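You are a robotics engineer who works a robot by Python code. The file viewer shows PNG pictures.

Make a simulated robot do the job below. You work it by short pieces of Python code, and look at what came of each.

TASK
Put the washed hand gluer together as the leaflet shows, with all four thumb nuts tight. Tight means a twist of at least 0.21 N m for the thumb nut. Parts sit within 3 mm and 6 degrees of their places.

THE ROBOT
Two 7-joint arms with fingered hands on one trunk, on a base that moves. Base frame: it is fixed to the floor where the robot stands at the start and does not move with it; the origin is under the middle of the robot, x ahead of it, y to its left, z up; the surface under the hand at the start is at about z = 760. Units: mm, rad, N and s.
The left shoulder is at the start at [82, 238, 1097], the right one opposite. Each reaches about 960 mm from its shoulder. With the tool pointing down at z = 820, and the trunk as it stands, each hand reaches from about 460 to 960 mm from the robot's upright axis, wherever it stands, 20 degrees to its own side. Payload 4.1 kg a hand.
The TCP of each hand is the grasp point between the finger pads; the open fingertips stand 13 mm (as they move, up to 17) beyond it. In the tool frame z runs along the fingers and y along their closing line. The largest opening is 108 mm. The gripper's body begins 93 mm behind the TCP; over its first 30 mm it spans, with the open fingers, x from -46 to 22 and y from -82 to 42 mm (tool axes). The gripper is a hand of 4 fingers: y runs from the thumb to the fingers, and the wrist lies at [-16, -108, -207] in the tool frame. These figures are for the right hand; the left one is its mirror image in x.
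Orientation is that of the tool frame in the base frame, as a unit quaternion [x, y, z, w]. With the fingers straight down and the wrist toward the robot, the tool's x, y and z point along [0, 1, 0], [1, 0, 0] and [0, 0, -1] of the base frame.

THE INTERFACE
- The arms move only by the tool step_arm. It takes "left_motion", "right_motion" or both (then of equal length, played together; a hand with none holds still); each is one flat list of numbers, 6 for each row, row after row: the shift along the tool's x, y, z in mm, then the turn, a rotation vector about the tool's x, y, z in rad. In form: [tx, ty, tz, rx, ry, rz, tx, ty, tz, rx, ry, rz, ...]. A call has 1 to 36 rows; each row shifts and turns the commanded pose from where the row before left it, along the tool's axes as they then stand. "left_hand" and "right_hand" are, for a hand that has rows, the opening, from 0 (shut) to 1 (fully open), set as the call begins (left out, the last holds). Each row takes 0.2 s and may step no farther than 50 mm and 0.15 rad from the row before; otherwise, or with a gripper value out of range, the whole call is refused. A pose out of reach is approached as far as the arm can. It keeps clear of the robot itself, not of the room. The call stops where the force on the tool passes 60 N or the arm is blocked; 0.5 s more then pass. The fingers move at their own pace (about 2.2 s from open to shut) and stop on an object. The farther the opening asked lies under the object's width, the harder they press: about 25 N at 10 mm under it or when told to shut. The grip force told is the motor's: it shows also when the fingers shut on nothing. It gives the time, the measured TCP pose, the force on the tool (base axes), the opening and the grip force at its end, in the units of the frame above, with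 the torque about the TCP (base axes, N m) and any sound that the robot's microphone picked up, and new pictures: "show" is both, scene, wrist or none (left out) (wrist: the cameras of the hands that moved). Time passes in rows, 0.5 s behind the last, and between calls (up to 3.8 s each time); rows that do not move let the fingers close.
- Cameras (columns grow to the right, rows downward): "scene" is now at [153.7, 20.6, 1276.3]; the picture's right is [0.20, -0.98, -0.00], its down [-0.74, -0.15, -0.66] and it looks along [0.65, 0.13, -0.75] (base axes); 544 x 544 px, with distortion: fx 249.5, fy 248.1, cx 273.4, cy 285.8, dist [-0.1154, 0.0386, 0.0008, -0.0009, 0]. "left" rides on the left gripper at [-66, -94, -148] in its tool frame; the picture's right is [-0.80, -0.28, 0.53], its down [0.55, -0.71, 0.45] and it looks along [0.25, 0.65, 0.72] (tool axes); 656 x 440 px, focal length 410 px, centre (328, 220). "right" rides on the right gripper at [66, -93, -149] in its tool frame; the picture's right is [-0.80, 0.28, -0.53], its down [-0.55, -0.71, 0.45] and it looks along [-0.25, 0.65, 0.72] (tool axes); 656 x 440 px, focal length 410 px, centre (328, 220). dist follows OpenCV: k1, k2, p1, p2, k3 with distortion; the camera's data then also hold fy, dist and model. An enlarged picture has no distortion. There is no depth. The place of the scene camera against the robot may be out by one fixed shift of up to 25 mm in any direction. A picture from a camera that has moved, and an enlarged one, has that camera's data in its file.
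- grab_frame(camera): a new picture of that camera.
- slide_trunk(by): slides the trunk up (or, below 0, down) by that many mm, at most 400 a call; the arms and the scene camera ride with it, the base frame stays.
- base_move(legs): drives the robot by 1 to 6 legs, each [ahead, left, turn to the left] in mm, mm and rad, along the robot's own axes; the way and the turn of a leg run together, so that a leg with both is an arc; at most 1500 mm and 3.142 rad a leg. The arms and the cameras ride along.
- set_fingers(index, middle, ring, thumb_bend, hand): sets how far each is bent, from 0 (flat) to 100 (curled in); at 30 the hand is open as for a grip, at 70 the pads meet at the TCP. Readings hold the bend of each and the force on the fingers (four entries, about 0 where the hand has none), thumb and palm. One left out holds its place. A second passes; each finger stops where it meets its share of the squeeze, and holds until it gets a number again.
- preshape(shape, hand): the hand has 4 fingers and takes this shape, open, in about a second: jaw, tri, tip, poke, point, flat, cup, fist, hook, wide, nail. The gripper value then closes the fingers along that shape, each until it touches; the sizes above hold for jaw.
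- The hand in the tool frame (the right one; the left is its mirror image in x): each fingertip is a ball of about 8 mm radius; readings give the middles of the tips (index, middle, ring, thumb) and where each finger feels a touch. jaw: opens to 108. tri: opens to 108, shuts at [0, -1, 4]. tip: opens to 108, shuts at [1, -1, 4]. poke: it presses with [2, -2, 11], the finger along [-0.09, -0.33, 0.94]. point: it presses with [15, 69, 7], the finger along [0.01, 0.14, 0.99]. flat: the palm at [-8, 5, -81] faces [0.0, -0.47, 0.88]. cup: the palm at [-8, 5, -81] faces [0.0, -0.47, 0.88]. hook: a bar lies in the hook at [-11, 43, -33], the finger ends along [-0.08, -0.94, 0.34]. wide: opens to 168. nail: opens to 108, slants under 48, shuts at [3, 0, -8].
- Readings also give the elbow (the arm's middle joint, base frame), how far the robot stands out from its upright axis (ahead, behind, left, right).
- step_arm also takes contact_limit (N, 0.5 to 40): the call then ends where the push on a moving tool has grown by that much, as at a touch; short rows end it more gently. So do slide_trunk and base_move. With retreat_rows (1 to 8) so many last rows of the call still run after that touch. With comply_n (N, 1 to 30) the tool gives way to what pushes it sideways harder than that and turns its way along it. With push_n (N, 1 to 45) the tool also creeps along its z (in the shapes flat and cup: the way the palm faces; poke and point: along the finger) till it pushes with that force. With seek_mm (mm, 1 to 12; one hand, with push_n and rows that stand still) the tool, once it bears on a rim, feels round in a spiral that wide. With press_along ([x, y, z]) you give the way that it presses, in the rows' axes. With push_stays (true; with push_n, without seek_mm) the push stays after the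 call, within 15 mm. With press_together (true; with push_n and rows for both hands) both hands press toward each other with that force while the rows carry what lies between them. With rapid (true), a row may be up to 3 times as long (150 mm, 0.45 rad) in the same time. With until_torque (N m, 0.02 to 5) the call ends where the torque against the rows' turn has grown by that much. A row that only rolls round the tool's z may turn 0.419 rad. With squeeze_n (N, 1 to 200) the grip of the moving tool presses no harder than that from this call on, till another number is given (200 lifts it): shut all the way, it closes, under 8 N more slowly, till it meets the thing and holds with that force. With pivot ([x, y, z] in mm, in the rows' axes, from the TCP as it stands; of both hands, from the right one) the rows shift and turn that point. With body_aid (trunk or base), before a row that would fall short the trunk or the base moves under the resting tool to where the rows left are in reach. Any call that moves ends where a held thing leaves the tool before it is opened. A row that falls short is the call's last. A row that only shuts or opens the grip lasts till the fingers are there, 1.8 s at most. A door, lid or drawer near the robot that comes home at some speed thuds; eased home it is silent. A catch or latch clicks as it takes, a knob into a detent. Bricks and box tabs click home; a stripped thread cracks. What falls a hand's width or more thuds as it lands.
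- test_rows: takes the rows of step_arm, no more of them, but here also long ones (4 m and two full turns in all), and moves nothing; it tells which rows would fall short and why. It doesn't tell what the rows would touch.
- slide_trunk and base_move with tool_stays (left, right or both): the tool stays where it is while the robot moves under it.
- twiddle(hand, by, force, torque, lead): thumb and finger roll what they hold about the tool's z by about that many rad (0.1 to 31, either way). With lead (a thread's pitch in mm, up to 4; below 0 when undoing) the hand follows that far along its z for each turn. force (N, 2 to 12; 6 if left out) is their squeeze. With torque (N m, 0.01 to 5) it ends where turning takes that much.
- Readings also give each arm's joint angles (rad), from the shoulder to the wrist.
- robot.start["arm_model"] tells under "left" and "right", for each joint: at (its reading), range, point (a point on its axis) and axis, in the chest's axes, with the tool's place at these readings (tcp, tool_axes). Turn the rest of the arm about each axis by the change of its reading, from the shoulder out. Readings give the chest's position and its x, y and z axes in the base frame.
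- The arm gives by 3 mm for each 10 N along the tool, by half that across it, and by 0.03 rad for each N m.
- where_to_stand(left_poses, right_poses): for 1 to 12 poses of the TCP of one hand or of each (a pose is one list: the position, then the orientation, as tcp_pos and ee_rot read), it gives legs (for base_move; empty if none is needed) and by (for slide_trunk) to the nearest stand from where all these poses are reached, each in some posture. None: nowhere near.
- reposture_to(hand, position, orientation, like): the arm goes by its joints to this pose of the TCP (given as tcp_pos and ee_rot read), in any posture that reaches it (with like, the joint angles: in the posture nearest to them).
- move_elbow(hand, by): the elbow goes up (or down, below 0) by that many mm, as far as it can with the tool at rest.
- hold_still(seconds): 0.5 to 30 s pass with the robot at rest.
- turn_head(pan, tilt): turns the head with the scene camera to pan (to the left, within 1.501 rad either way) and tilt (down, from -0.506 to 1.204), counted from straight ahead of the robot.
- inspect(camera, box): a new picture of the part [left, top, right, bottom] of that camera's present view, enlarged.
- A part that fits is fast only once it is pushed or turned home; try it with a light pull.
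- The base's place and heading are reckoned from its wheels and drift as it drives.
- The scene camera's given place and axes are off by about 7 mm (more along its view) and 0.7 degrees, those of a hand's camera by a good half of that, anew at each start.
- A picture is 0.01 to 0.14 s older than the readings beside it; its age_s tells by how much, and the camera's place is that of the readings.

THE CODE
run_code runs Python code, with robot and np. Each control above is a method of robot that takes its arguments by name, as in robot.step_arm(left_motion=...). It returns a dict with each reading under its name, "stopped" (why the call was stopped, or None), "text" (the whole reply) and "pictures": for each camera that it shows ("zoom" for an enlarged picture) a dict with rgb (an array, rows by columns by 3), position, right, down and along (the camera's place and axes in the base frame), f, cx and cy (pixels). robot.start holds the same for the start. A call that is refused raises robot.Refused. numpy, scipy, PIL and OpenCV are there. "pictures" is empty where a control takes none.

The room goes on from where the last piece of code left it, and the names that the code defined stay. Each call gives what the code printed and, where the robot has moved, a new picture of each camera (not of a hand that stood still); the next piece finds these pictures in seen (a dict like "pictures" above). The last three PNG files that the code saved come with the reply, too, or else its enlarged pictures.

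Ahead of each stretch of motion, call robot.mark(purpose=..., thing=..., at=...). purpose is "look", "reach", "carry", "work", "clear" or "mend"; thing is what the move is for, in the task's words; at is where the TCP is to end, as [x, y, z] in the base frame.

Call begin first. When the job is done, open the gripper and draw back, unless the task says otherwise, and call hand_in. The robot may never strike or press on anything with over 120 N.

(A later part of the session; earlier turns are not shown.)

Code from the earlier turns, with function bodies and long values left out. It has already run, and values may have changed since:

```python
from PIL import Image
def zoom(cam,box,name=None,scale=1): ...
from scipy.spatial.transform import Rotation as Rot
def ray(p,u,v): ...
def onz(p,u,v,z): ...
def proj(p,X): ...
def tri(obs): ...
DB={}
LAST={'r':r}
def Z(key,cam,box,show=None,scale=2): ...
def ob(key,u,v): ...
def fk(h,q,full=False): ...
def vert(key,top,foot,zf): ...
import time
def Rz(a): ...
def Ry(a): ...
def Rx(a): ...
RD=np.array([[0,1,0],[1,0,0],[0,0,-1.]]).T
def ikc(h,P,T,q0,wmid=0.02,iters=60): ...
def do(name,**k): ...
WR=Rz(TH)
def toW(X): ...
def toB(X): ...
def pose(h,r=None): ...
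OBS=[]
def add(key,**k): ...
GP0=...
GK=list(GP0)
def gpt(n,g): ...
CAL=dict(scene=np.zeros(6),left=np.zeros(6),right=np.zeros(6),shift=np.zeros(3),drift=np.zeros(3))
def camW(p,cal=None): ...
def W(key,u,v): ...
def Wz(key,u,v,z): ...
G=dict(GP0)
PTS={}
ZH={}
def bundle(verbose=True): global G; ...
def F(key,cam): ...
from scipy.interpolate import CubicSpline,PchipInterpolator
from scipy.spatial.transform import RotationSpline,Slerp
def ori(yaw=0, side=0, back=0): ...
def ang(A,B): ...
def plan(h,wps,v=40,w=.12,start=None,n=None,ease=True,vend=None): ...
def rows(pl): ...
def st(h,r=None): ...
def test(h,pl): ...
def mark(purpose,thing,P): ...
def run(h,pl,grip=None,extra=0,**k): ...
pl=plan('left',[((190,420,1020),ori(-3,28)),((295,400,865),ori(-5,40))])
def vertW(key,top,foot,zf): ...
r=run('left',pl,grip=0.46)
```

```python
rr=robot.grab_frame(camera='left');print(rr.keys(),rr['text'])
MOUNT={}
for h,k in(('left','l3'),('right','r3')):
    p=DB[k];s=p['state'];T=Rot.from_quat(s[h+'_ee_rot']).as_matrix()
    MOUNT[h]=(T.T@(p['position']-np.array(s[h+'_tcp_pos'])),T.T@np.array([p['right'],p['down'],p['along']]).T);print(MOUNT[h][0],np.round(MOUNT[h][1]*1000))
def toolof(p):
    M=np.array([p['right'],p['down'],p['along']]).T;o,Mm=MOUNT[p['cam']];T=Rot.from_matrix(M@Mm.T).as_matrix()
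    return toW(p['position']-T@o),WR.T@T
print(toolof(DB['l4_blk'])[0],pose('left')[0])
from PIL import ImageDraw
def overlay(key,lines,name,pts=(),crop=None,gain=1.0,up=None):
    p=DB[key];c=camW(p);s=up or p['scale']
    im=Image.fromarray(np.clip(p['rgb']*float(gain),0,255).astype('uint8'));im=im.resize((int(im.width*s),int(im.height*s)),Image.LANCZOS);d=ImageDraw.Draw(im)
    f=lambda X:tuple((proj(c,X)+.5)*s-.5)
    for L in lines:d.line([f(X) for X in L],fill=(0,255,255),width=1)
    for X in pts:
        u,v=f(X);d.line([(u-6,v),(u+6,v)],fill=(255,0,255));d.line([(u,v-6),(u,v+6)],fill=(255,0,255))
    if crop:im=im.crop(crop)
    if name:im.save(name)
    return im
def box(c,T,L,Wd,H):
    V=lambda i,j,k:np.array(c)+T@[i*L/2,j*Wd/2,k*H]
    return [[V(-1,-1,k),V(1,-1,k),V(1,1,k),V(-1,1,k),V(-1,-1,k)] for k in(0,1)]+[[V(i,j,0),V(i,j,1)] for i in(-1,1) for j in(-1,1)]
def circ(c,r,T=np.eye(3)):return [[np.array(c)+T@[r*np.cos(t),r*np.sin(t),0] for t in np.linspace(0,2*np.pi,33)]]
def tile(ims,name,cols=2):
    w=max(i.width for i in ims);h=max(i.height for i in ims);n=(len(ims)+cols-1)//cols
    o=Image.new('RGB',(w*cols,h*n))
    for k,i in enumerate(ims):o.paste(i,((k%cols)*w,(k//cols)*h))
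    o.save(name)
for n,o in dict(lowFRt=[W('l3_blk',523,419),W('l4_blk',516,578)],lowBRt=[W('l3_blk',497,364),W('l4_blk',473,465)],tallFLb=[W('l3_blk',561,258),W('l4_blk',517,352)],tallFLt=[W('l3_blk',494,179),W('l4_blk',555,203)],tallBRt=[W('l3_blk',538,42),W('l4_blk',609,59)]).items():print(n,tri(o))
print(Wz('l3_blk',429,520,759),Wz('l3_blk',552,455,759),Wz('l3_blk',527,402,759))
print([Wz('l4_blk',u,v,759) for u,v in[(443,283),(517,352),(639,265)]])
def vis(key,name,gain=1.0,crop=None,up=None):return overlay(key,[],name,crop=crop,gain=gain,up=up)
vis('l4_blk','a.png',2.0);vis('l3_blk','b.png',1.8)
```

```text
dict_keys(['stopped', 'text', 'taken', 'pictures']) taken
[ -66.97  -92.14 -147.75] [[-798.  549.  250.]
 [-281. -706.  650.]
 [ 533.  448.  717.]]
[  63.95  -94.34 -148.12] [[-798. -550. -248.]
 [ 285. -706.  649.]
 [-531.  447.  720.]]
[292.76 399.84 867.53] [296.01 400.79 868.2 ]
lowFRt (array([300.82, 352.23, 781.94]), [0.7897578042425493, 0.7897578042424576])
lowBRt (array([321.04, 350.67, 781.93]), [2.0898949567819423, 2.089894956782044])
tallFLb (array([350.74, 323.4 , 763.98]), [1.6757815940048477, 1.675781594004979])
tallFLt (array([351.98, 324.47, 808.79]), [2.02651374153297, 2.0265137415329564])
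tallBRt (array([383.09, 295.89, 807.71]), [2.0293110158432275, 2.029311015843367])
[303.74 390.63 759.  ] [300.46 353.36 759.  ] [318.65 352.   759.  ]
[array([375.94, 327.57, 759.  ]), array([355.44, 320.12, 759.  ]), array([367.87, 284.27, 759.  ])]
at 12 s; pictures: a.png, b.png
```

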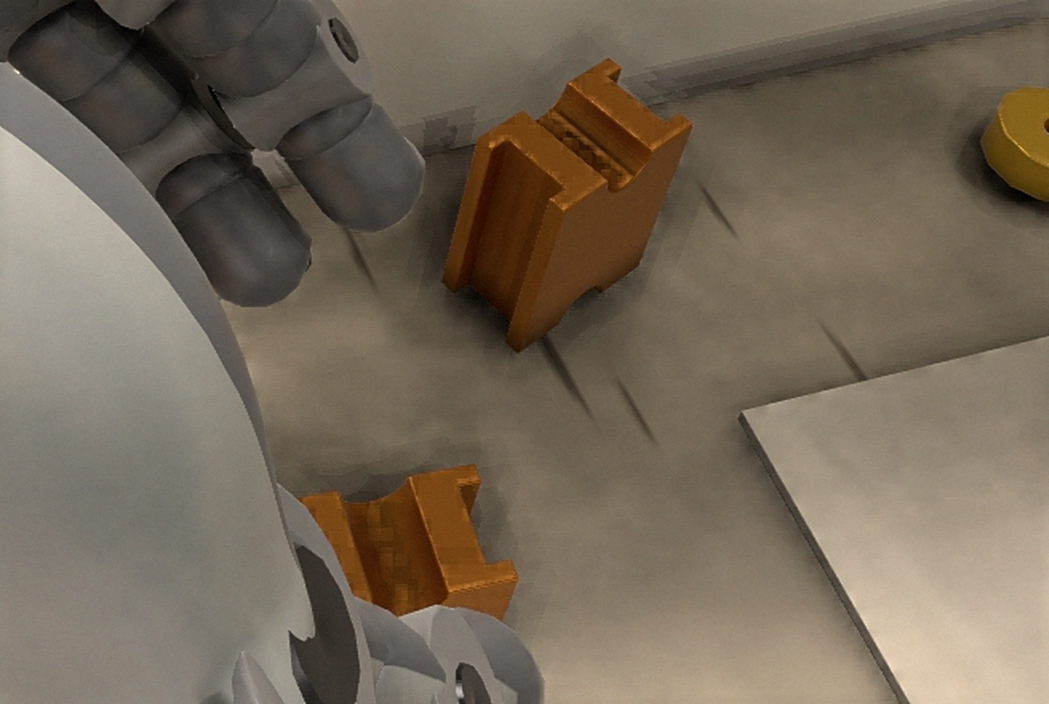

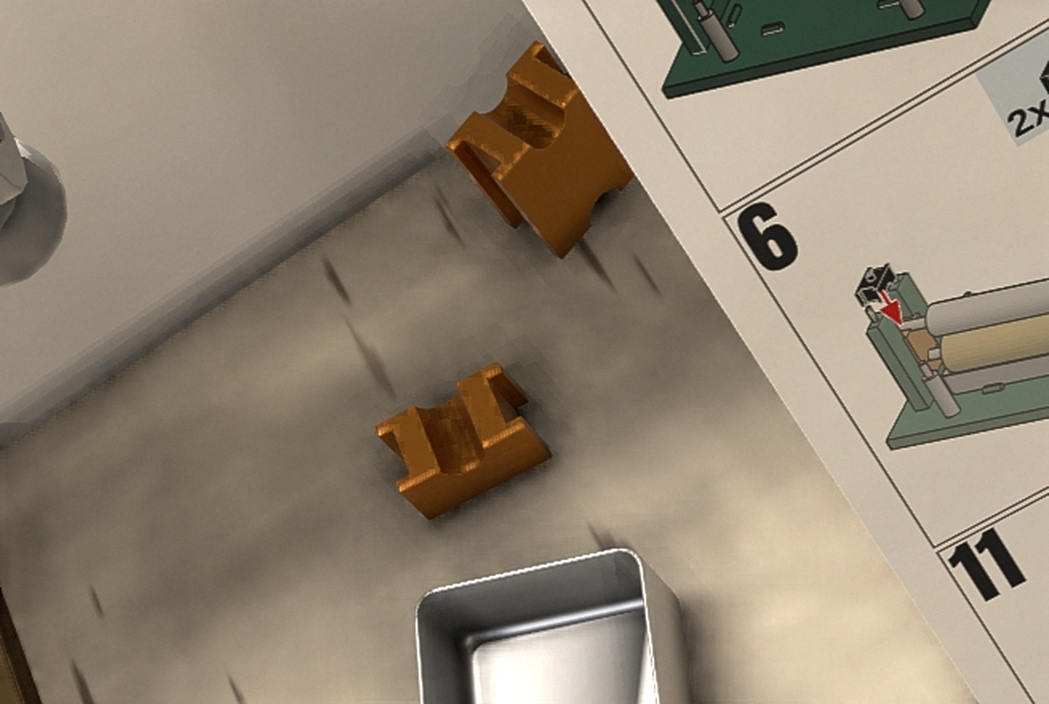

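```python
for h in('left','right'):
    p=robot.start['pictures'][h];s=robot.start;T=Rot.from_quat(s[h+'_ee_rot']).as_matrix()
    MOUNT[h]=(T.T@(p['position']-np.array(s[h+'_tcp_pos'])),T.T@np.array([p['right'],p['down'],p['along']]).T);print(MOUNT[h][0],np.round(MOUNT[h][1]*1000))
for k in('l3','l3_blk','l4','l4_blk'):print(k,toolof(DB[k])[0],DB[k]['position'])
print(toolof(F('tmp','right'))[0],pose('right')[0],DB['s3']['position'],DB['s4']['position'],DB['s4_hand']['position'],DB['s3_gl']['position'])
Z('l4_tray','left',[320,380,500,440],'a.png',1.6)
Z('s4_tray','scene',[115,225,205,315],'b.png')
Z('l4_st','left',[420,200,656,440],'c.png',1.6)
```

```text
[ -64.98  -94.2  -148.18] [[-796.  552.  249.]
 [-284. -704.  651.]
 [ 534.  447.  717.]]
[  64.9  -92.4 -149. ] [[-798. -549. -249.]
 [ 285. -707.  648.]
 [-532.  446.  720.]]
l3 [  51.77  353.75 1161.54] [ 412.1  348.4 1310.2]
l3_blk [  51.77  353.75 1161.54] [ 412.1  348.4 1310.2]
l4 [294.49 398.01 868.32] [ 569.3  598.  1024. ]
l4_blk [294.49 398.01 868.32] [ 569.3  598.  1024. ]
[ 171.09 -160.57 1210.97] [ 172.7  -159.87 1211.7 ] [ 268.4  -40.1 1415.7] [ 269.4  -39.7 1414.9] [ 269.4  -39.7 1414.9] [ 268.4  -40.1 1415.7]
at 12 s; pictures: a.png, b.png, c.png
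```

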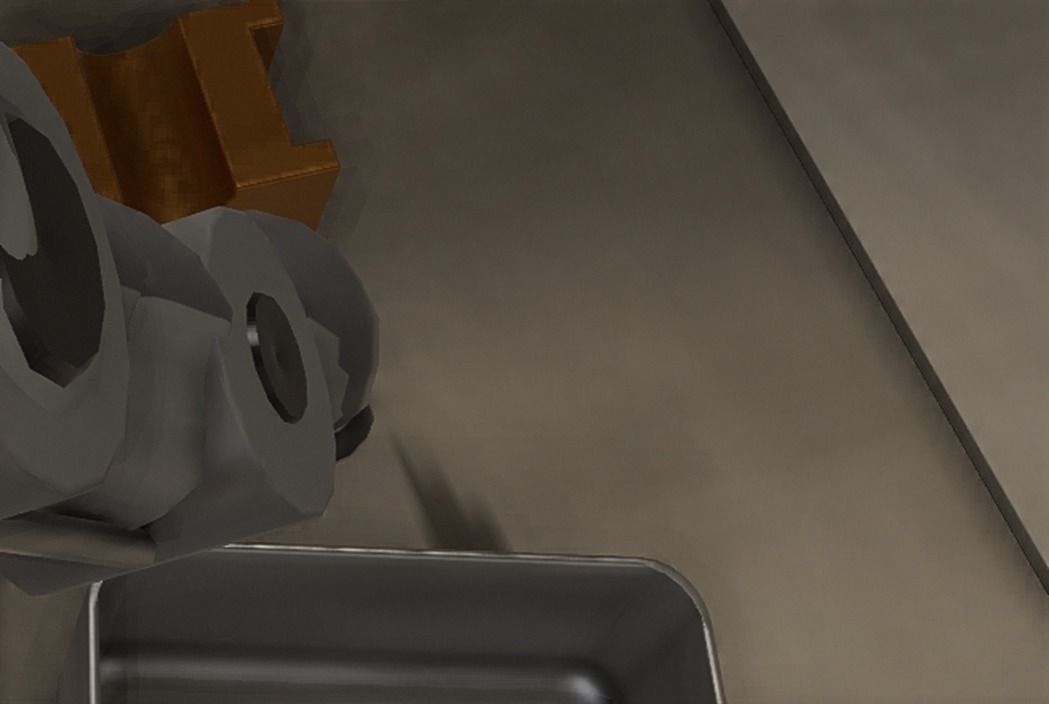

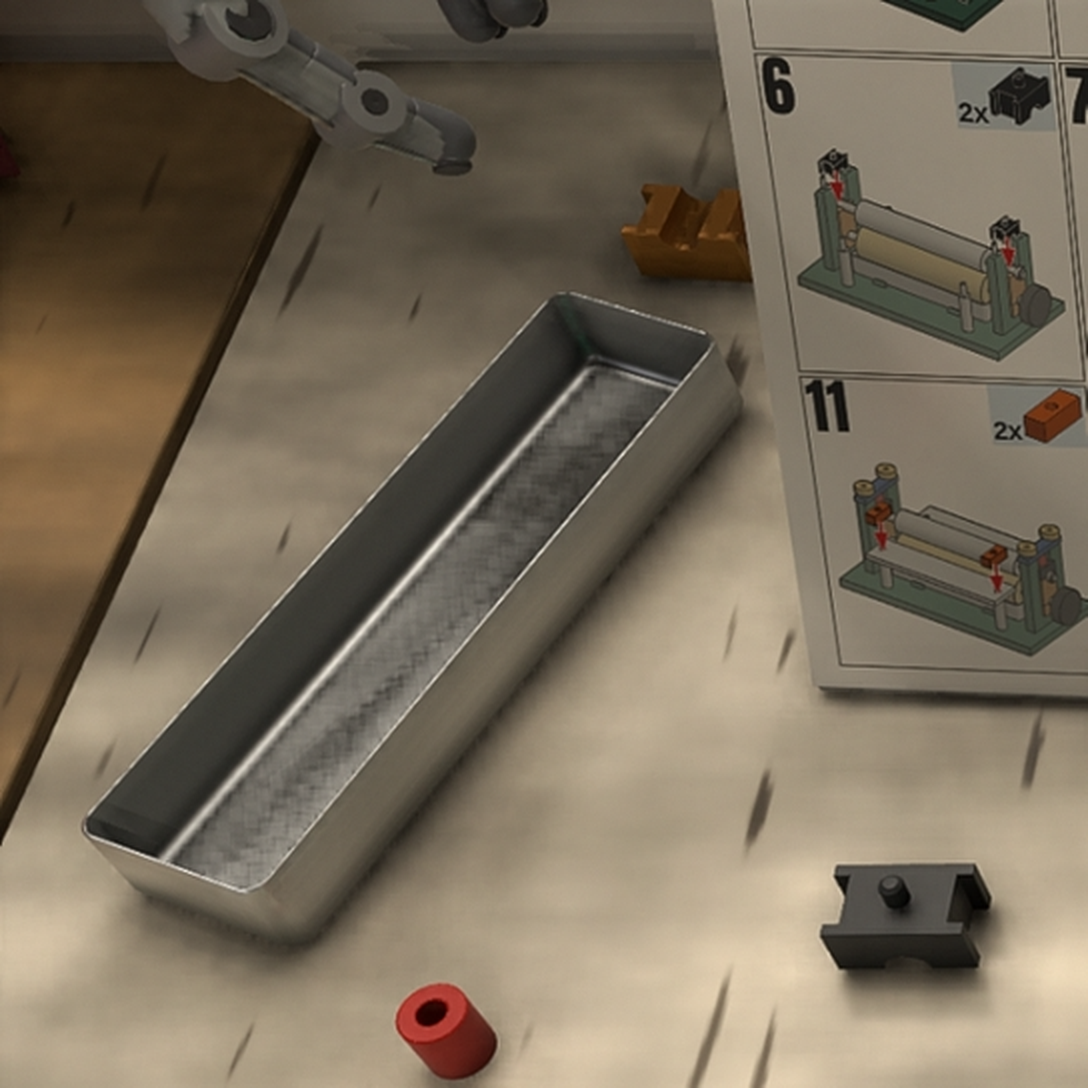

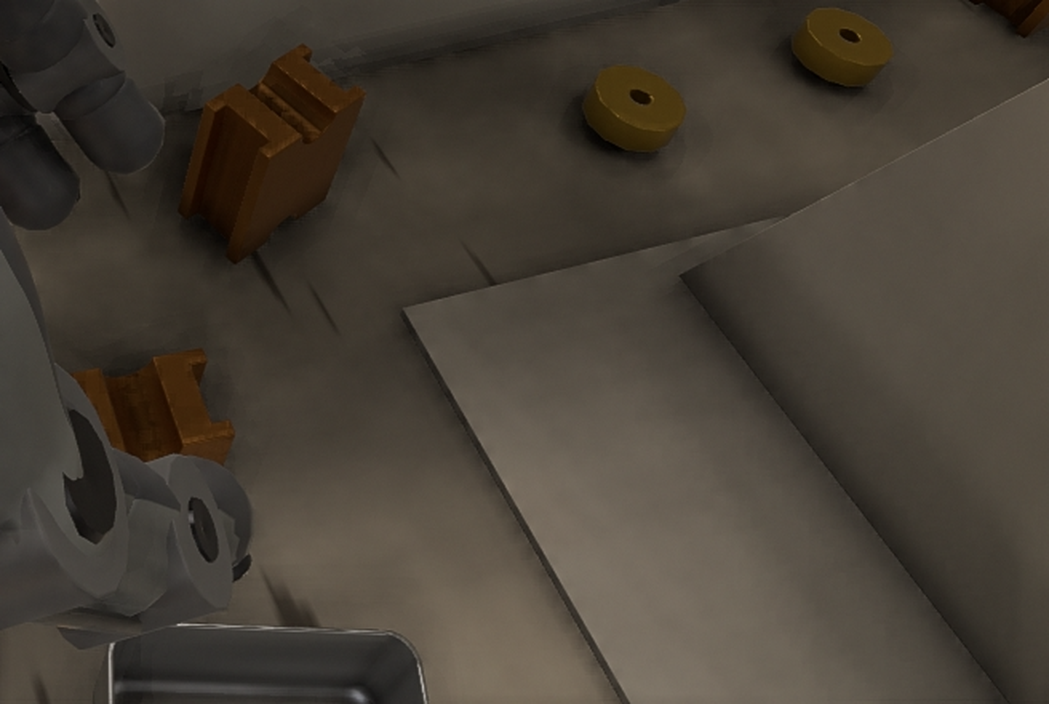

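```python
from scipy.sparse import lil_matrix
MN={'left':(np.array([-66,-94,-148.]),Rot.from_matrix(MOUNT['left'][1]).as_matrix()),'right':(np.array([66,-93,-149.]),Rot.from_matrix(MOUNT['right'][1]).as_matrix())}
NU={}
def grp(p):return (p['cam'],)+tuple(np.round(p['position'],1))
def camW(p,cal=None,nu=None):
    cal=cal or CAL;c=cal[p['cam']]
    if '_M' not in p:
        M=np.array([p['right'],p['down'],p['along']],float).T;U,_,Vt=np.linalg.svd(M);p['_M']=U@Vt
    M=p['_M'];n=(NU if nu is None else nu).get(grp(p),np.zeros(6))
    o=np.array(p['position'],float)+M@c[3:];M=M@Rot.from_rotvec(c[:3]+n[:3]).as_matrix()
    hd=p['state']['robot x, y, heading'][2]
    if p['cam']=='scene':o=o+Rz(hd)@cal['shift']
    if hd<.2:
        d=cal['drift'];o=Rz(d[2])@o+[d[0],d[1],0];M=Rz(d[2])@M
    M=WR.T@M;o=toW(o)+n[3:]
    q={k:v for k,v in p.items() if k in('f','fy','cx','cy','dist','cam')};q.update(position=o,right=M[:,0],down=M[:,1],along=M[:,2]);return q
def camT(p,cal=None):
    cal=cal or CAL;c=cal[p['cam']];o,M=MN[p['cam']]
    o=o+M@c[3:];M=M@Rot.from_rotvec(c[:3]).as_matrix()
    q={k:v for k,v in p.items() if k in('f','fy','cx','cy','dist','cam')};q.update(position=o,right=M[:,0],down=M[:,1],along=M[:,2]);return q
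def toolW(key):
    c=camW(DB[key]);t=camT(DB[key]);T=np.array([c['right'],c['down'],c['along']]).T@np.array([t['right'],t['down'],t['along']])
    return c['position']-T@t['position'],T
def ball(c,r,o):
    d=np.array(c)-o;d/=np.linalg.norm(d);a=np.cross(d,[0,0,1.]);a/=np.linalg.norm(a);return circ(c,r,np.array([a,np.cross(d,a),d]).T)
P,T=toolW('l4_blk');print(P)
tips=[P+T@np.array(t) for t in LAST['r']['left_fingertips']]
overlay('l4_blk',sum([ball(t,8,camW(DB['l4_blk'])['position']) for t in tips],[]),'a.png',tips,gain=2)
P,T=pose('left');tips=[P+T@np.array(t) for t in LAST['r']['left_fingertips']]
overlay('s4_hand',sum([ball(t,8,camW(DB['s4_hand'])['position']) for t in tips],[]),'b.png',tips,gain=1.5)
```

```text
[294.36 398.92 867.8 ]
at 12 s; pictures: a.png, b.png
```

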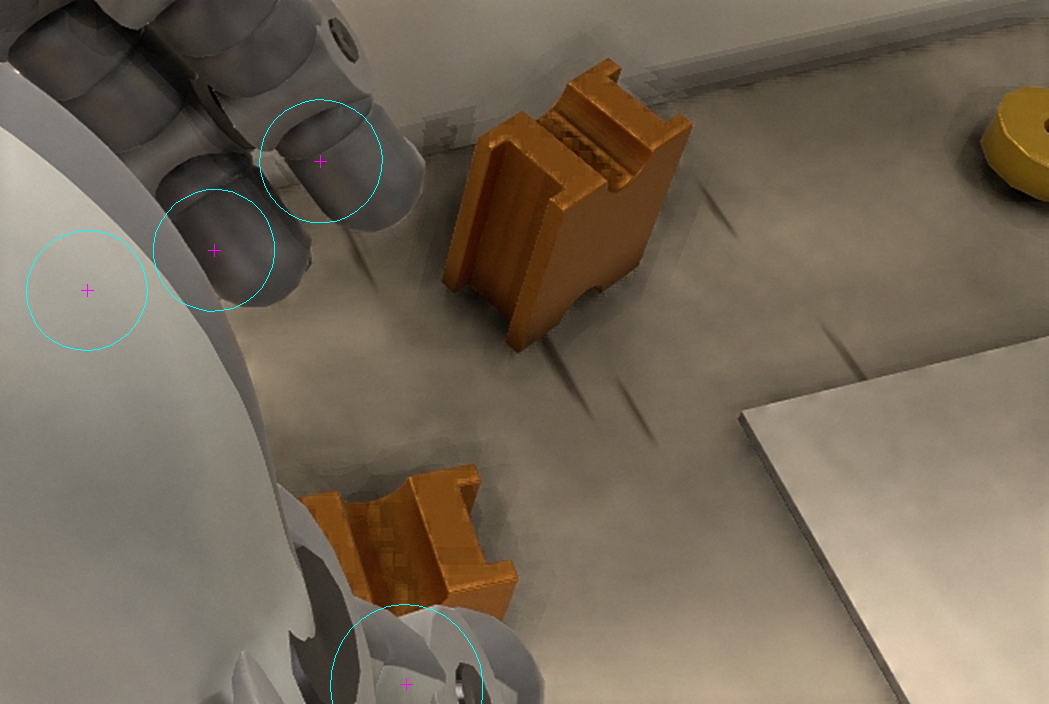

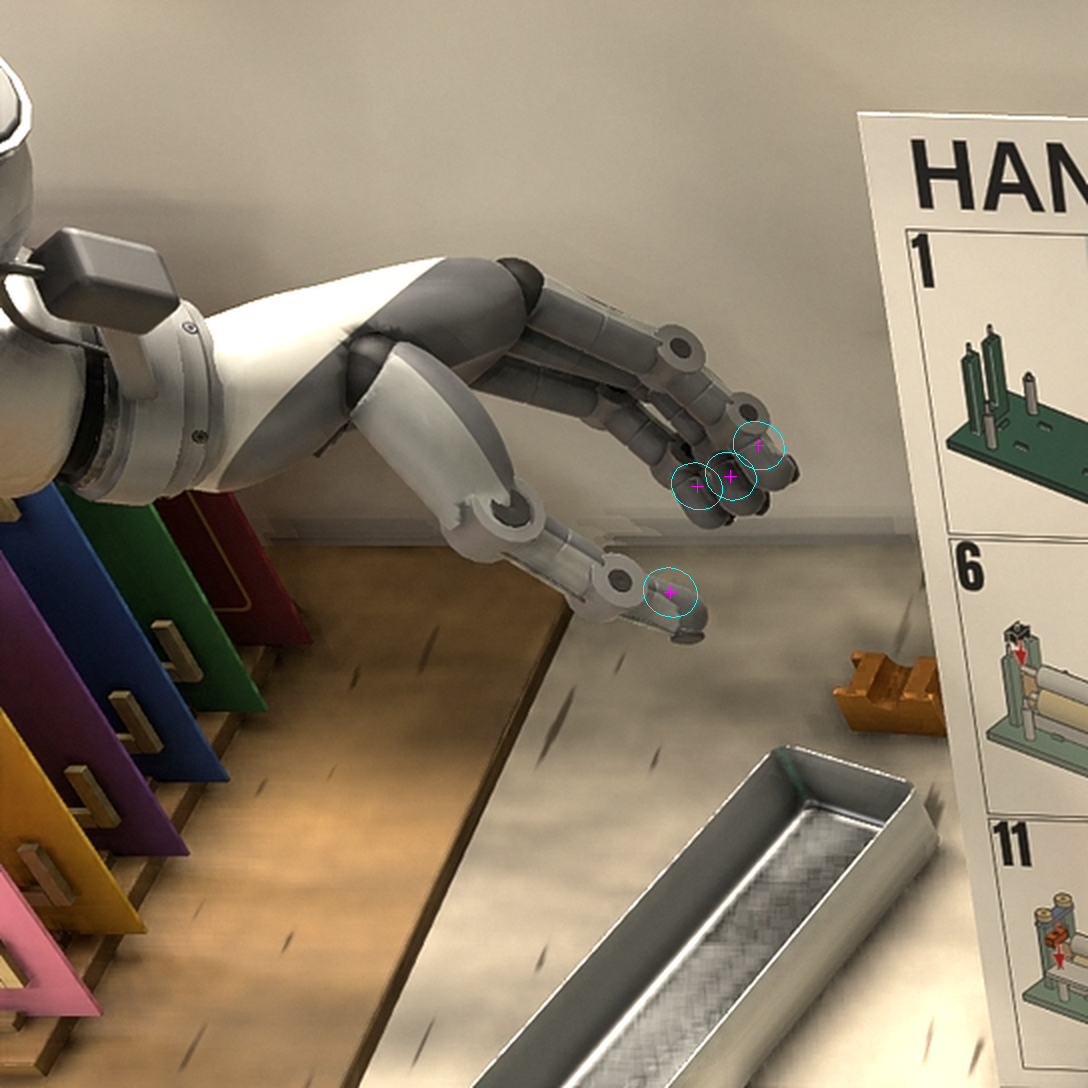

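```python
def bundle(verbose=True,freeG=True):
    global G
    names=sorted({o[1] for o in OBS if gpt(o[1],G) is None});keys=sorted({o[0] for o in OBS});gs=sorted({grp(DB[k]) for k in keys})
    for n in names:
        if n not in PTS:
            oo=[o for o in OBS if o[1]==n]
            PTS[n]=tri([W(o[0],o[2],o[3]) for o in oo])[0] if len({grp(DB[o[0]]) for o in oo})>1 else Wz(oo[0][0],oo[0][2],oo[0][3],G['zt']+ZH.get(n,10))
    nG=len(GK);i1=24+nG;i2=i1+6*len(gs)
    x0=np.r_[CAL['scene'],CAL['left'],CAL['right'],CAL['shift'],CAL['drift'],[G[k] for k in GK],np.ravel([NU.get(g,np.zeros(6)) for g in gs]),np.ravel([PTS[n] for n in names])]
    def un(x):
        cal=dict(scene=x[:6],left=x[6:12],right=x[12:18],shift=x[18:21],drift=x[21:24]);g=dict(zip(GK,x[24:i1]))
        return cal,g,dict(zip(gs,x[i1:i2].reshape(-1,6))),dict(zip(names,x[i2:].reshape(-1,3)))
    gi=[gs.index(grp(DB[o[0]])) for o in OBS]
    xy=[]
    for k,n,u,v in OBS:
        p,a,b=ob(k,u,v);d=ray(dict(p,right=np.eye(3)[0],down=np.eye(3)[1],along=np.eye(3)[2]),a,b)[1];xy.append(d[:2]/d[2])
    xy=np.array(xy);rep={grp(DB[k]):k for k in keys}
    sg=np.array([.5 if DB[o[0]]['cam']=='scene' else .35 for o in OBS])
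    zn=[n for n in names if n in ZH]
    nsig=np.array([NSIG.get(g,[.0007]*3+[.6]*3 if g[0]=='scene' else [.002]*3+[1.]*3) for g in gs])
    def res(x,raw=False):
        cal,g,nu,P=un(x);cams=[camW(DB[rep[q]],cal,nu) for q in gs]
        O=np.array([c['position'] for c in cams])[gi];M=np.array([[c['right'],c['down'],c['along']] for c in cams])[gi]
        gp={};X=np.array([P[o[1]] if o[1] in P else gp.setdefault(o[1],gpt(o[1],g)) for o in OBS])
        c=np.einsum('nij,nj->ni',M,X-O);e=c[:,:2]-xy*c[:,2:]
        if raw:return e
        pr=[cal['scene'][:3]/.009,cal['scene'][3:]/[4,4,7],cal['left'][:3]/.005,cal['left'][3:]/[2.5,2.5,4],cal['right'][:3]/.005,cal['right'][3:]/[2.5,2.5,4],cal['shift']/12,cal['drift']/[6,6,.015],[(g[k]-GP0[k])/GSIG.get(k,40) for k in GK],x[i1:i2]/nsig.ravel(),
            [(P[n][2]-g['zt']-ZH[n])/.3 for n in zn],[(P[n][2]-780)/200 for n in names]]
        return np.concatenate([(e/sg[:,None]).ravel()]+[np.ravel(a) for a in pr])
    x=x0.copy();no=2*len(OBS)
    for it in range(6):
        f=res(x);J=np.zeros((len(f),len(x)))
        for j in range(len(x)):
            dx=np.zeros(len(x));dx[j]=1e-5;J[:,j]=(res(x+dx)-f)/1e-5
        w=np.ones(len(f));w[:no]=1/np.sqrt(1+(f[:no]/2)**2) if it>0 else 1
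        H=J.T@(J*w[:,None]);s=np.linalg.solve(H,-J.T@(w*f));x+=s
        if np.abs(s).max()<.02:break
    sd=np.sqrt(np.diag(np.linalg.inv(H)))
    cal,g,nu,P=un(x);CAL.update({k:v.copy() for k,v in cal.items()});G=g;PTS.update(P);NU.update(nu)
    if verbose:
        cs=un(sd)[0]
        for k,v in CAL.items():
            m=np.array([1e3]*3+[1]*3 if len(v)==6 else ([1,1,1e3] if k=='drift' else [1,1,1]));print(k,v*m,'+-',cs[k]*m)
        print({k:round(float(v),4 if k=='gyaw' else 1) for k,v in G.items()},'sd',sd[24:29])
        e=res(x,True);print('rms',np.sqrt(np.mean(np.square(e))))
        for o,a in zip(OBS,e):
            if np.abs(a).max()>.9:print('  off',o,a)
        if verbose>1:
            for q in gs:print(rep[q],NU[q]*([1e3]*3+[1]*3))
NSIG={};GSIG=dict(zt=5)
add('l3_blk',lowFRt=(523,419),lowBRt=(497,364),tallFLb=(561,258),tallFLt=(494,179),tallBRt=(538,42),tallBLb=(516,227),w1=(590,256))
add('l4_blk',lowFRt=(516,578),lowBRt=(473,465),tallFLb=(517,352),tallFLt=(555,203),tallBRt=(609,59),tallBLb=(443,283))
OBS[:]=[o for o in OBS if o[1]!='w1']
add('s4_tray',blackL=(890,885),red1=(431,1011),leafBL=(817,686),low1FLb=(641,276))
ZH.update(tallFLb=0,tallBLb=0)
t0=time.time();bundle(2);print(time.time()-t0)
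for n in('lowFRt','lowBRt','low1FL','low1BL','low1FLb','tallFLb','tallFLt','tallBRt','tallBLb'):print(n,PTS[n])
```

```text
scene [ 1.16  0.82  0.06 -2.16  1.34 -2.28] +- [1.76 2.33 2.85 1.67 3.13 3.99]
left [ 1.93 -0.92 -2.74 -1.88  0.8  -1.74] +- [2.64 2.49 3.18 1.98 1.97 2.59]
right [ 5.36 -2.87  1.23 -1.79 -1.82  0.76] +- [3.9  3.64 3.62 2.15 2.07 2.44]
shift [-7.58  4.28 -3.89] +- [3.54 3.17 5.27]
drift [ 1.37 -0.9  -3.69] +- [1.66 1.93 1.45]
{'gx': -13.4, 'gy': 5.9, 'gyaw': -0.0032, 'zt': 762.2, 'zb': 774.8, 'su': 134.7, 'sv': 30.0, 'sz': 917.6, 'pu': 95.7, 'pv': 58.9, 'pzf': 850.8, 'pzb': 839.0, 'ph': 6.9, 'po': 42.7, 'pi': 15.2, 'pcz': 893.9, 'bz': 793.9, 'sbz': 895.0, 'shz': 831.6} sd [2.64 2.23 0.   2.15 2.5 ]
rms 0.25450571455452087
  off ('l0_a', 'picham_LBi', 1018, 253) [-0.03 -1.09]
  off ('s3_gr', 'pfoot_RFo', 798, 821) [-0.91 -0.06]
l3_tray [ 1.8   0.17 -0.3   0.05 -0.29  0.34]
l0_a [ 0.15 -0.3  -0.13  0.2  -0.16  0.73]
l4_blk [-1.64 -0.01 -0.   -0.39 -0.05 -1.08]
r0_a [ 0.03 -0.41 -0.19 -0.08  0.17 -0.09]
r3_roll [ 0.83 -0.05  0.38  0.3   0.25  0.03]
s1_left [ 0.04  0.18 -0.11 -0.04 -0.02  0.  ]
s3_tray [ 0.   -0.23  0.1   0.08  0.14 -0.01]
s4_tray [-0.03  0.06  0.   -0.08 -0.09 -0.01]
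0.742006778717041
lowFRt [300.04 354.73 783.21]
lowBRt [320.43 353.05 782.65]
low1FL [306.7  392.62 778.43]
low1BL [324.25 390.39 780.47]
low1FLb [303.6  392.08 762.13]
tallFLb [351.47 325.47 762.32]
tallFLt [352.1  326.73 808.03]
tallBRt [383.81 297.98 806.17]
tallBLb [370.52 332.2  762.04]
at 12 s; pictures: none, as the robot has not moved
```

```python
print([Wz('s3_tray',u,v,790) for u,v in[(565,291),(717,334),(262,895),(84,830)]])
Tg=ori(-5,12)
pl=plan('left',[((310,377,825),ori(-5,16)),((312,374,806),Tg)],v=25)
test('left',pl)
mark('reach','low bearing block',(312,374,780))
r=run('left',pl,grip=0.38,extra=1)
print(r['left_fingertips'])
Z('l5','left',[280,190,460,380],None,1.6);Z('s5','scene',[120,200,200,280],'b.png')
P,T=toolW('l5');print(P)
tips=[P+T@np.array(t) for t in LAST['r']['left_fingertips']]
overlay('l5',box((312.1,372.5,762),Rz(np.radians(85)),38,22,20),'a.png',tips,gain=2)
```

```text
[array([270.02, 398.62, 790.  ]), array([251.55, 347.46, 790.  ]), array([ 49.86, 420.45, 790.  ]), array([ 70.69, 474.7 , 790.  ])]
6 rows: every row is in reach
left fingertips at the last pose, as now bent (base frame): [[732.0, 574.0, 803.0], [725.0, 591.0, 799.0], [721.0, 608.0, 799.0], [666.0, 563.0, 801.0]]
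left t 13.1 P [310.42 373.25 805.2 ] F [-0.27 -0.1  -0.1 ] M [0. 0. 0.] w 41.5 grip 0.1 ff [0.0, 0.0, 0.0, 0.0, 0.0, 0.0]
   q [0.691, 0.602, -0.342, 1.056, 0.892, -0.956, 0.103] elbow [-140.33  411.23 1023.  ] chest z 1241.5
   err [-1.58 -0.75 -0.8 ] rot deg [-0.04 -0.04  0.12]
    ["left joints allow a turn about the tool's z of: [0.524, -1.571]"]
[[-8.1, 27.7, 4.7], [10.8, 28.0, 3.2], [27.3, 28.8, 0.1], [2.8, -28.3, 3.0]]
[312.22 372.45 805.18]
at 13 s; pictures: scene, left, b.png, a.png
```

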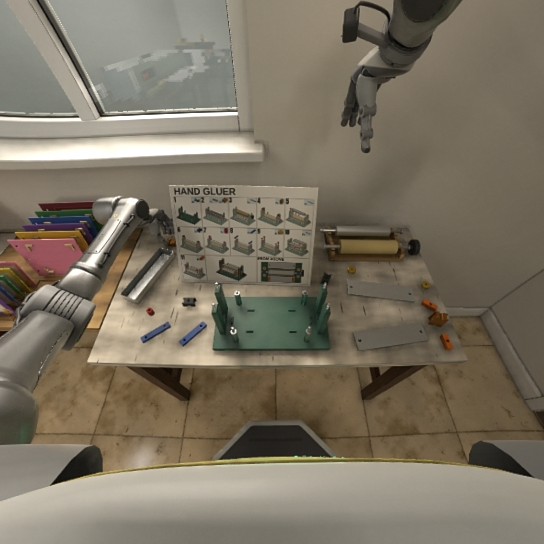

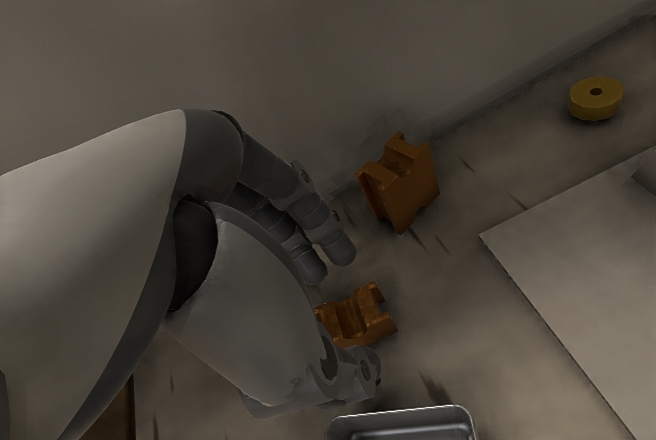

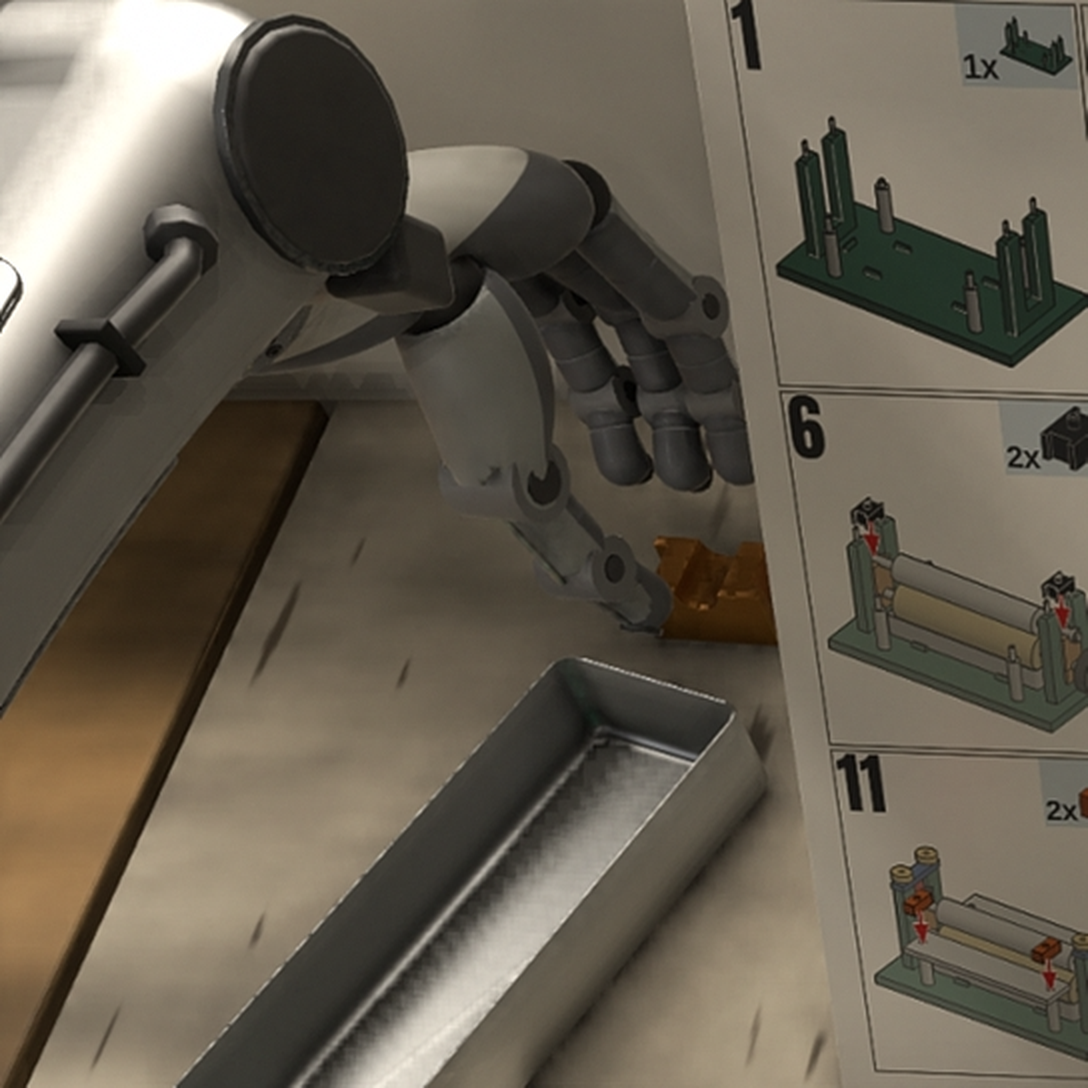

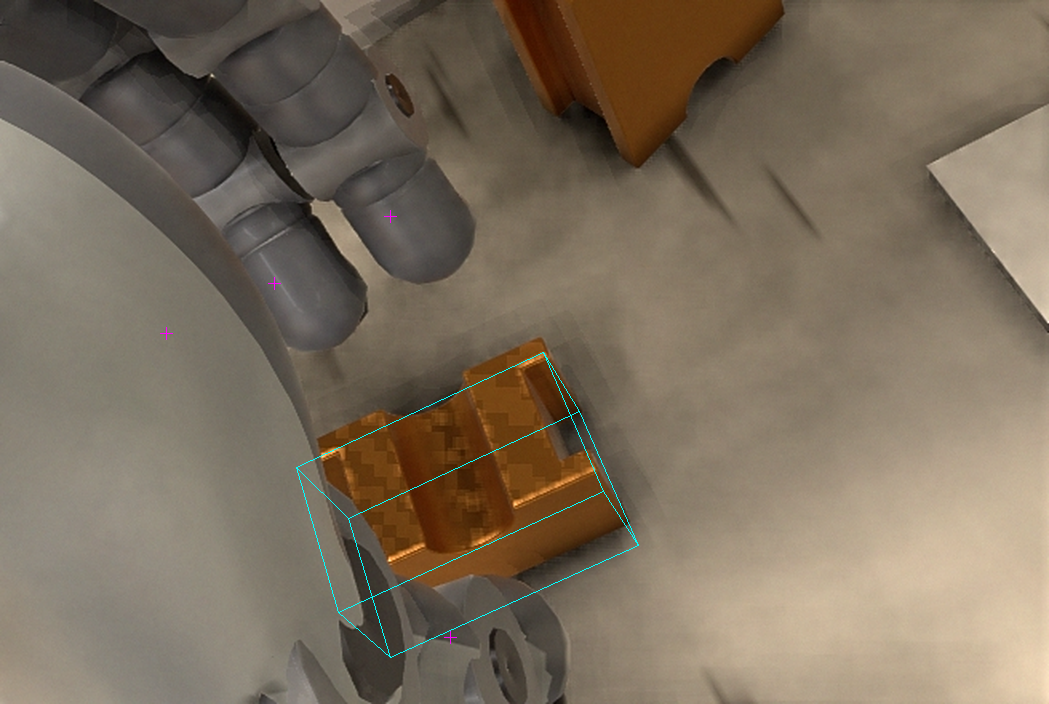

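```python
pl=plan('left',[((312.5,374.5,796),Tg),((312.5,374.5,773),Tg)],v=4,ease=False)
r=run('left',pl,contact_limit=2.5)
print(r['text'])
Z('l6','left',[280,190,460,380],None,1.6);Z('s6','scene',[130,205,200,275],'b.png')
P,T=toolW('l6');print(P)
tips=[P+T@np.array(t) for t in LAST['r']['left_fingertips']]
overlay('l6',box((312.1,372.5,762),Rz(np.radians(85)),38,22,20),'a.png',tips,gain=2)
```

```text
STOPPED: stopped in row 9 (left hand): the force on the tool changed by as much as was asked; the commanded pose now lies on the row's line, as far along as the tool got
left t 15.6 P [314.57 373.65 775.2 ] F [0.3  0.41 0.7 ] M [ 0.03 -0.03  0.  ] w 39.6 grip 0.1 ff [0.0, 0.9, 0.1, 0.0, 0.7, 0.0]
   q [0.712, 0.567, -0.353, 0.937, 0.916, -0.885, 0.03] elbow [-129.76  395.92 1024.3 ] chest z 1241.5
   left_touch [None, [14.1, 26.2, 12.8], None, [5.5, -46.0, -16.6]]
   err [ 2.07 -0.85  2.2 ] rot deg [-0.04 -0.04  0.12]
    ["left joints allow a turn about the tool's z of: [0.349, -1.396]", "stopped in row 9 (left hand): the force on the tool changed by as much as was asked; the commanded pose now lies on the row's line, as far along as the tool got"]
t: 15.6
left_tcp_pos: [701.2, 573.8, 775.2]
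left_ee_rot: [0.572, 0.814, -0.06, 0.086]
left_wrist_force: [0.1, 0.5, 0.7]
left_moment: [0.04, -0.02, 0.0]
left_width: 39.6
left_finger_force: 0.1
left_shape: jaw
left_bend: [55.0, 55.0, 55.0, 56.0]
left_finger forces: [0.0, 0.9, 0.1, 0.0, 0.7, 0.0]
left_fingertips: [[-8.1, 27.7, 4.7], [10.8, 28.0, 3.2], [27.3, 28.8, 0.1], [1.8, -29.3, 4.4]]
left_touch: [-, [14.1, 26.2, 12.8], -, [5.5, -46.0, -16.6]]
left_joint angles: [0.712, 0.567, -0.353, 0.937, 0.916, -0.885, 0.03]
left_elbow: [288.2, 408.4, 1024.3]
right_tcp_pos: [794.8, 29.7, 1212.0]
right_ee_rot: [0.542, 0.84, -0.001, 0.001]
right_wrist_force: [0.8, -0.6, -0.3]
right_moment: [0.01, -0.02, 0.0]
right_width: 107.6
right_finger_force: 0.1
right_shape: jaw
right_bend: [30.0, 30.0, 30.0, 30.0]
right_finger forces: [0.1, 0.0, 0.1, 0.1, 0.0, 0.1]
right_fingertips: [[9.1, 61.1, 3.4], [-10.8, 62.5, 3.7], [-28.5, 62.0, -0.8], [-6.2, -61.2, 2.1]]
right_joint angles: [1.536, 1.028, -0.965, 1.663, -1.895, 1.532, -2.206]
right_elbow: [680.2, -352.4, 1338.2]
left joints allow a turn about the tool's z of: [0.349, -1.396]
trunk travel left (down, up): [-749.0, 191.0]
robot x, y, heading: [132.7, -99.8, 0.426]
stands out: [863.0, 289.0, 494.0, 532.0]
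chest position: [139.9, -99.3, 1241.5]
chest axes: [[0.9112, 0.4118, -0.0048], [-0.4118, 0.9113, -0.0003], [0.0043, 0.0022, 1.0]]
head pan, tilt: [0.0, 0.948]
stopped in row 9 (left hand): the force on the tool changed by as much as was asked; the commanded pose now lies on the row's line, as far along as the tool got
[314.2  373.57 774.86]
at 16 s; pictures: scene, left, b.png, a.png
```

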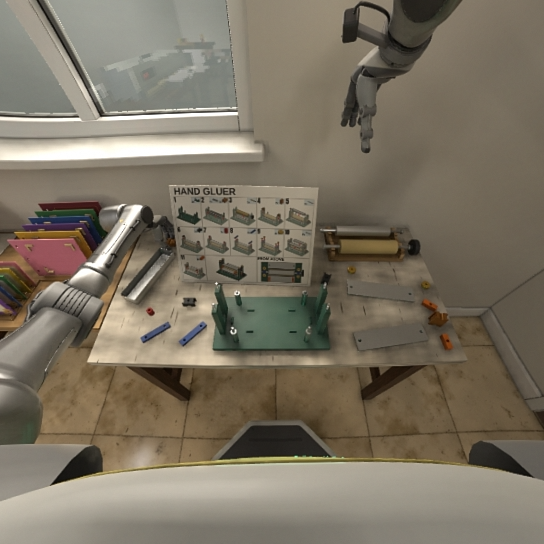

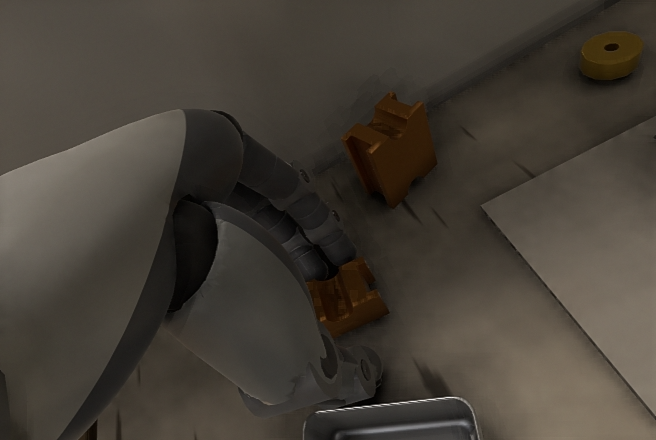

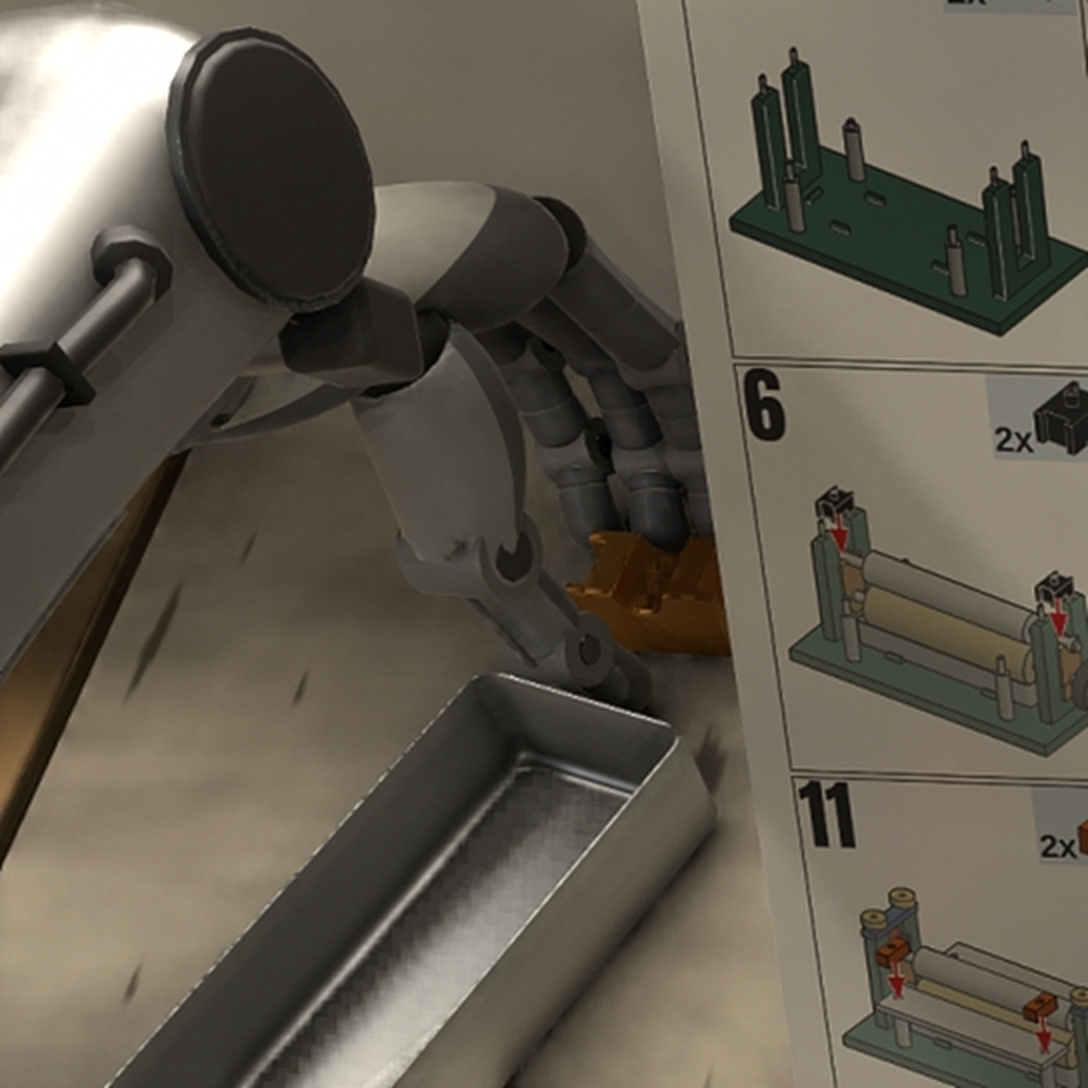

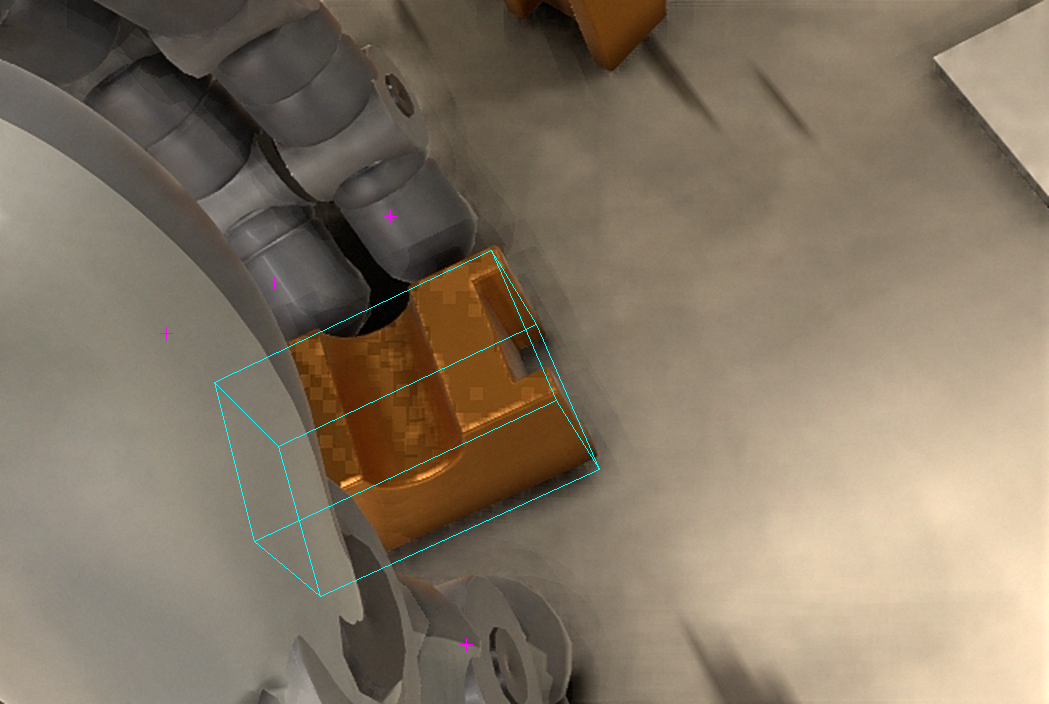

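```python
def rel(h,d,T=None):
    p,U=pose(h);return (p+np.array(d,float),T)
def fing(h,**k):
    r=do('set_fingers',hand=h,**k);st(h,r);print('   bend',r[h+'_bend'],'tips',r[h+'_fingertips']);return r
r=run('left',plan('left',[rel('left',(-0.7,0,1.5))],n=1))
r=fing('left',index=72,middle=72,thumb_bend=72)
Z('l7','left',[280,190,460,380],None,1.6);Z('s7','scene',[130,205,200,275],'b.png')
P,T=toolW('l7');print(P)
tips=[P+T@np.array(t) for t in LAST['r']['left_fingertips']]
overlay('l7',box((312.1,372.5,762),Rz(np.radians(85)),38,22,20),'a.png',tips,gain=2)
```

```text
left t 16.3 P [312.89 374.31 776.2 ] F [ 0.33 -0.48  0.8 ] M [0.02 0.02 0.02] w 40.9 grip 0.0 ff [0.0, 0.0, 0.0, 0.0, 1.0, 0.0]
   q [0.707, 0.569, -0.351, 0.949, 0.915, -0.89, 0.037] elbow [-128.71  396.53 1023.5 ] chest z 1241.5
   left_touch [None, None, None, [4.8, -46.0, -15.2]]
   err [-0.98  0.66 -0.5 ] rot deg [-0.  0.  0.]
    ["left joints allow a turn about the tool's z of: [0.349, -1.396]"]
left t 18.3 P [312.93 374.62 776.7 ] F [-0.83 -0.61  1.6 ] M [0.01 0.04 0.01] w 22.2 grip 7.0 ff [3.1, 3.6, 0.1, 0.0, 7.1, 0.0]
   q [0.709, 0.571, -0.351, 0.946, 0.916, -0.89, 0.031] elbow [-133.37  396.7  1024.3 ] chest z 1241.3
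   left_touch [[-10.9, 7.1, 4.9], [9.1, 6.6, 5.9], None, [2.5, -14.7, 4.7]]
   bend [64.0, 65.0, 55.0, 65.0] tips [[-9.0, 14.3, 4.4], [8.5, 13.5, 5.7], [27.3, 28.8, 0.1], [1.3, -21.3, 5.3]]
[312.79 373.98 777.  ]
at 18 s; pictures: scene, left, b.png, a.png
```

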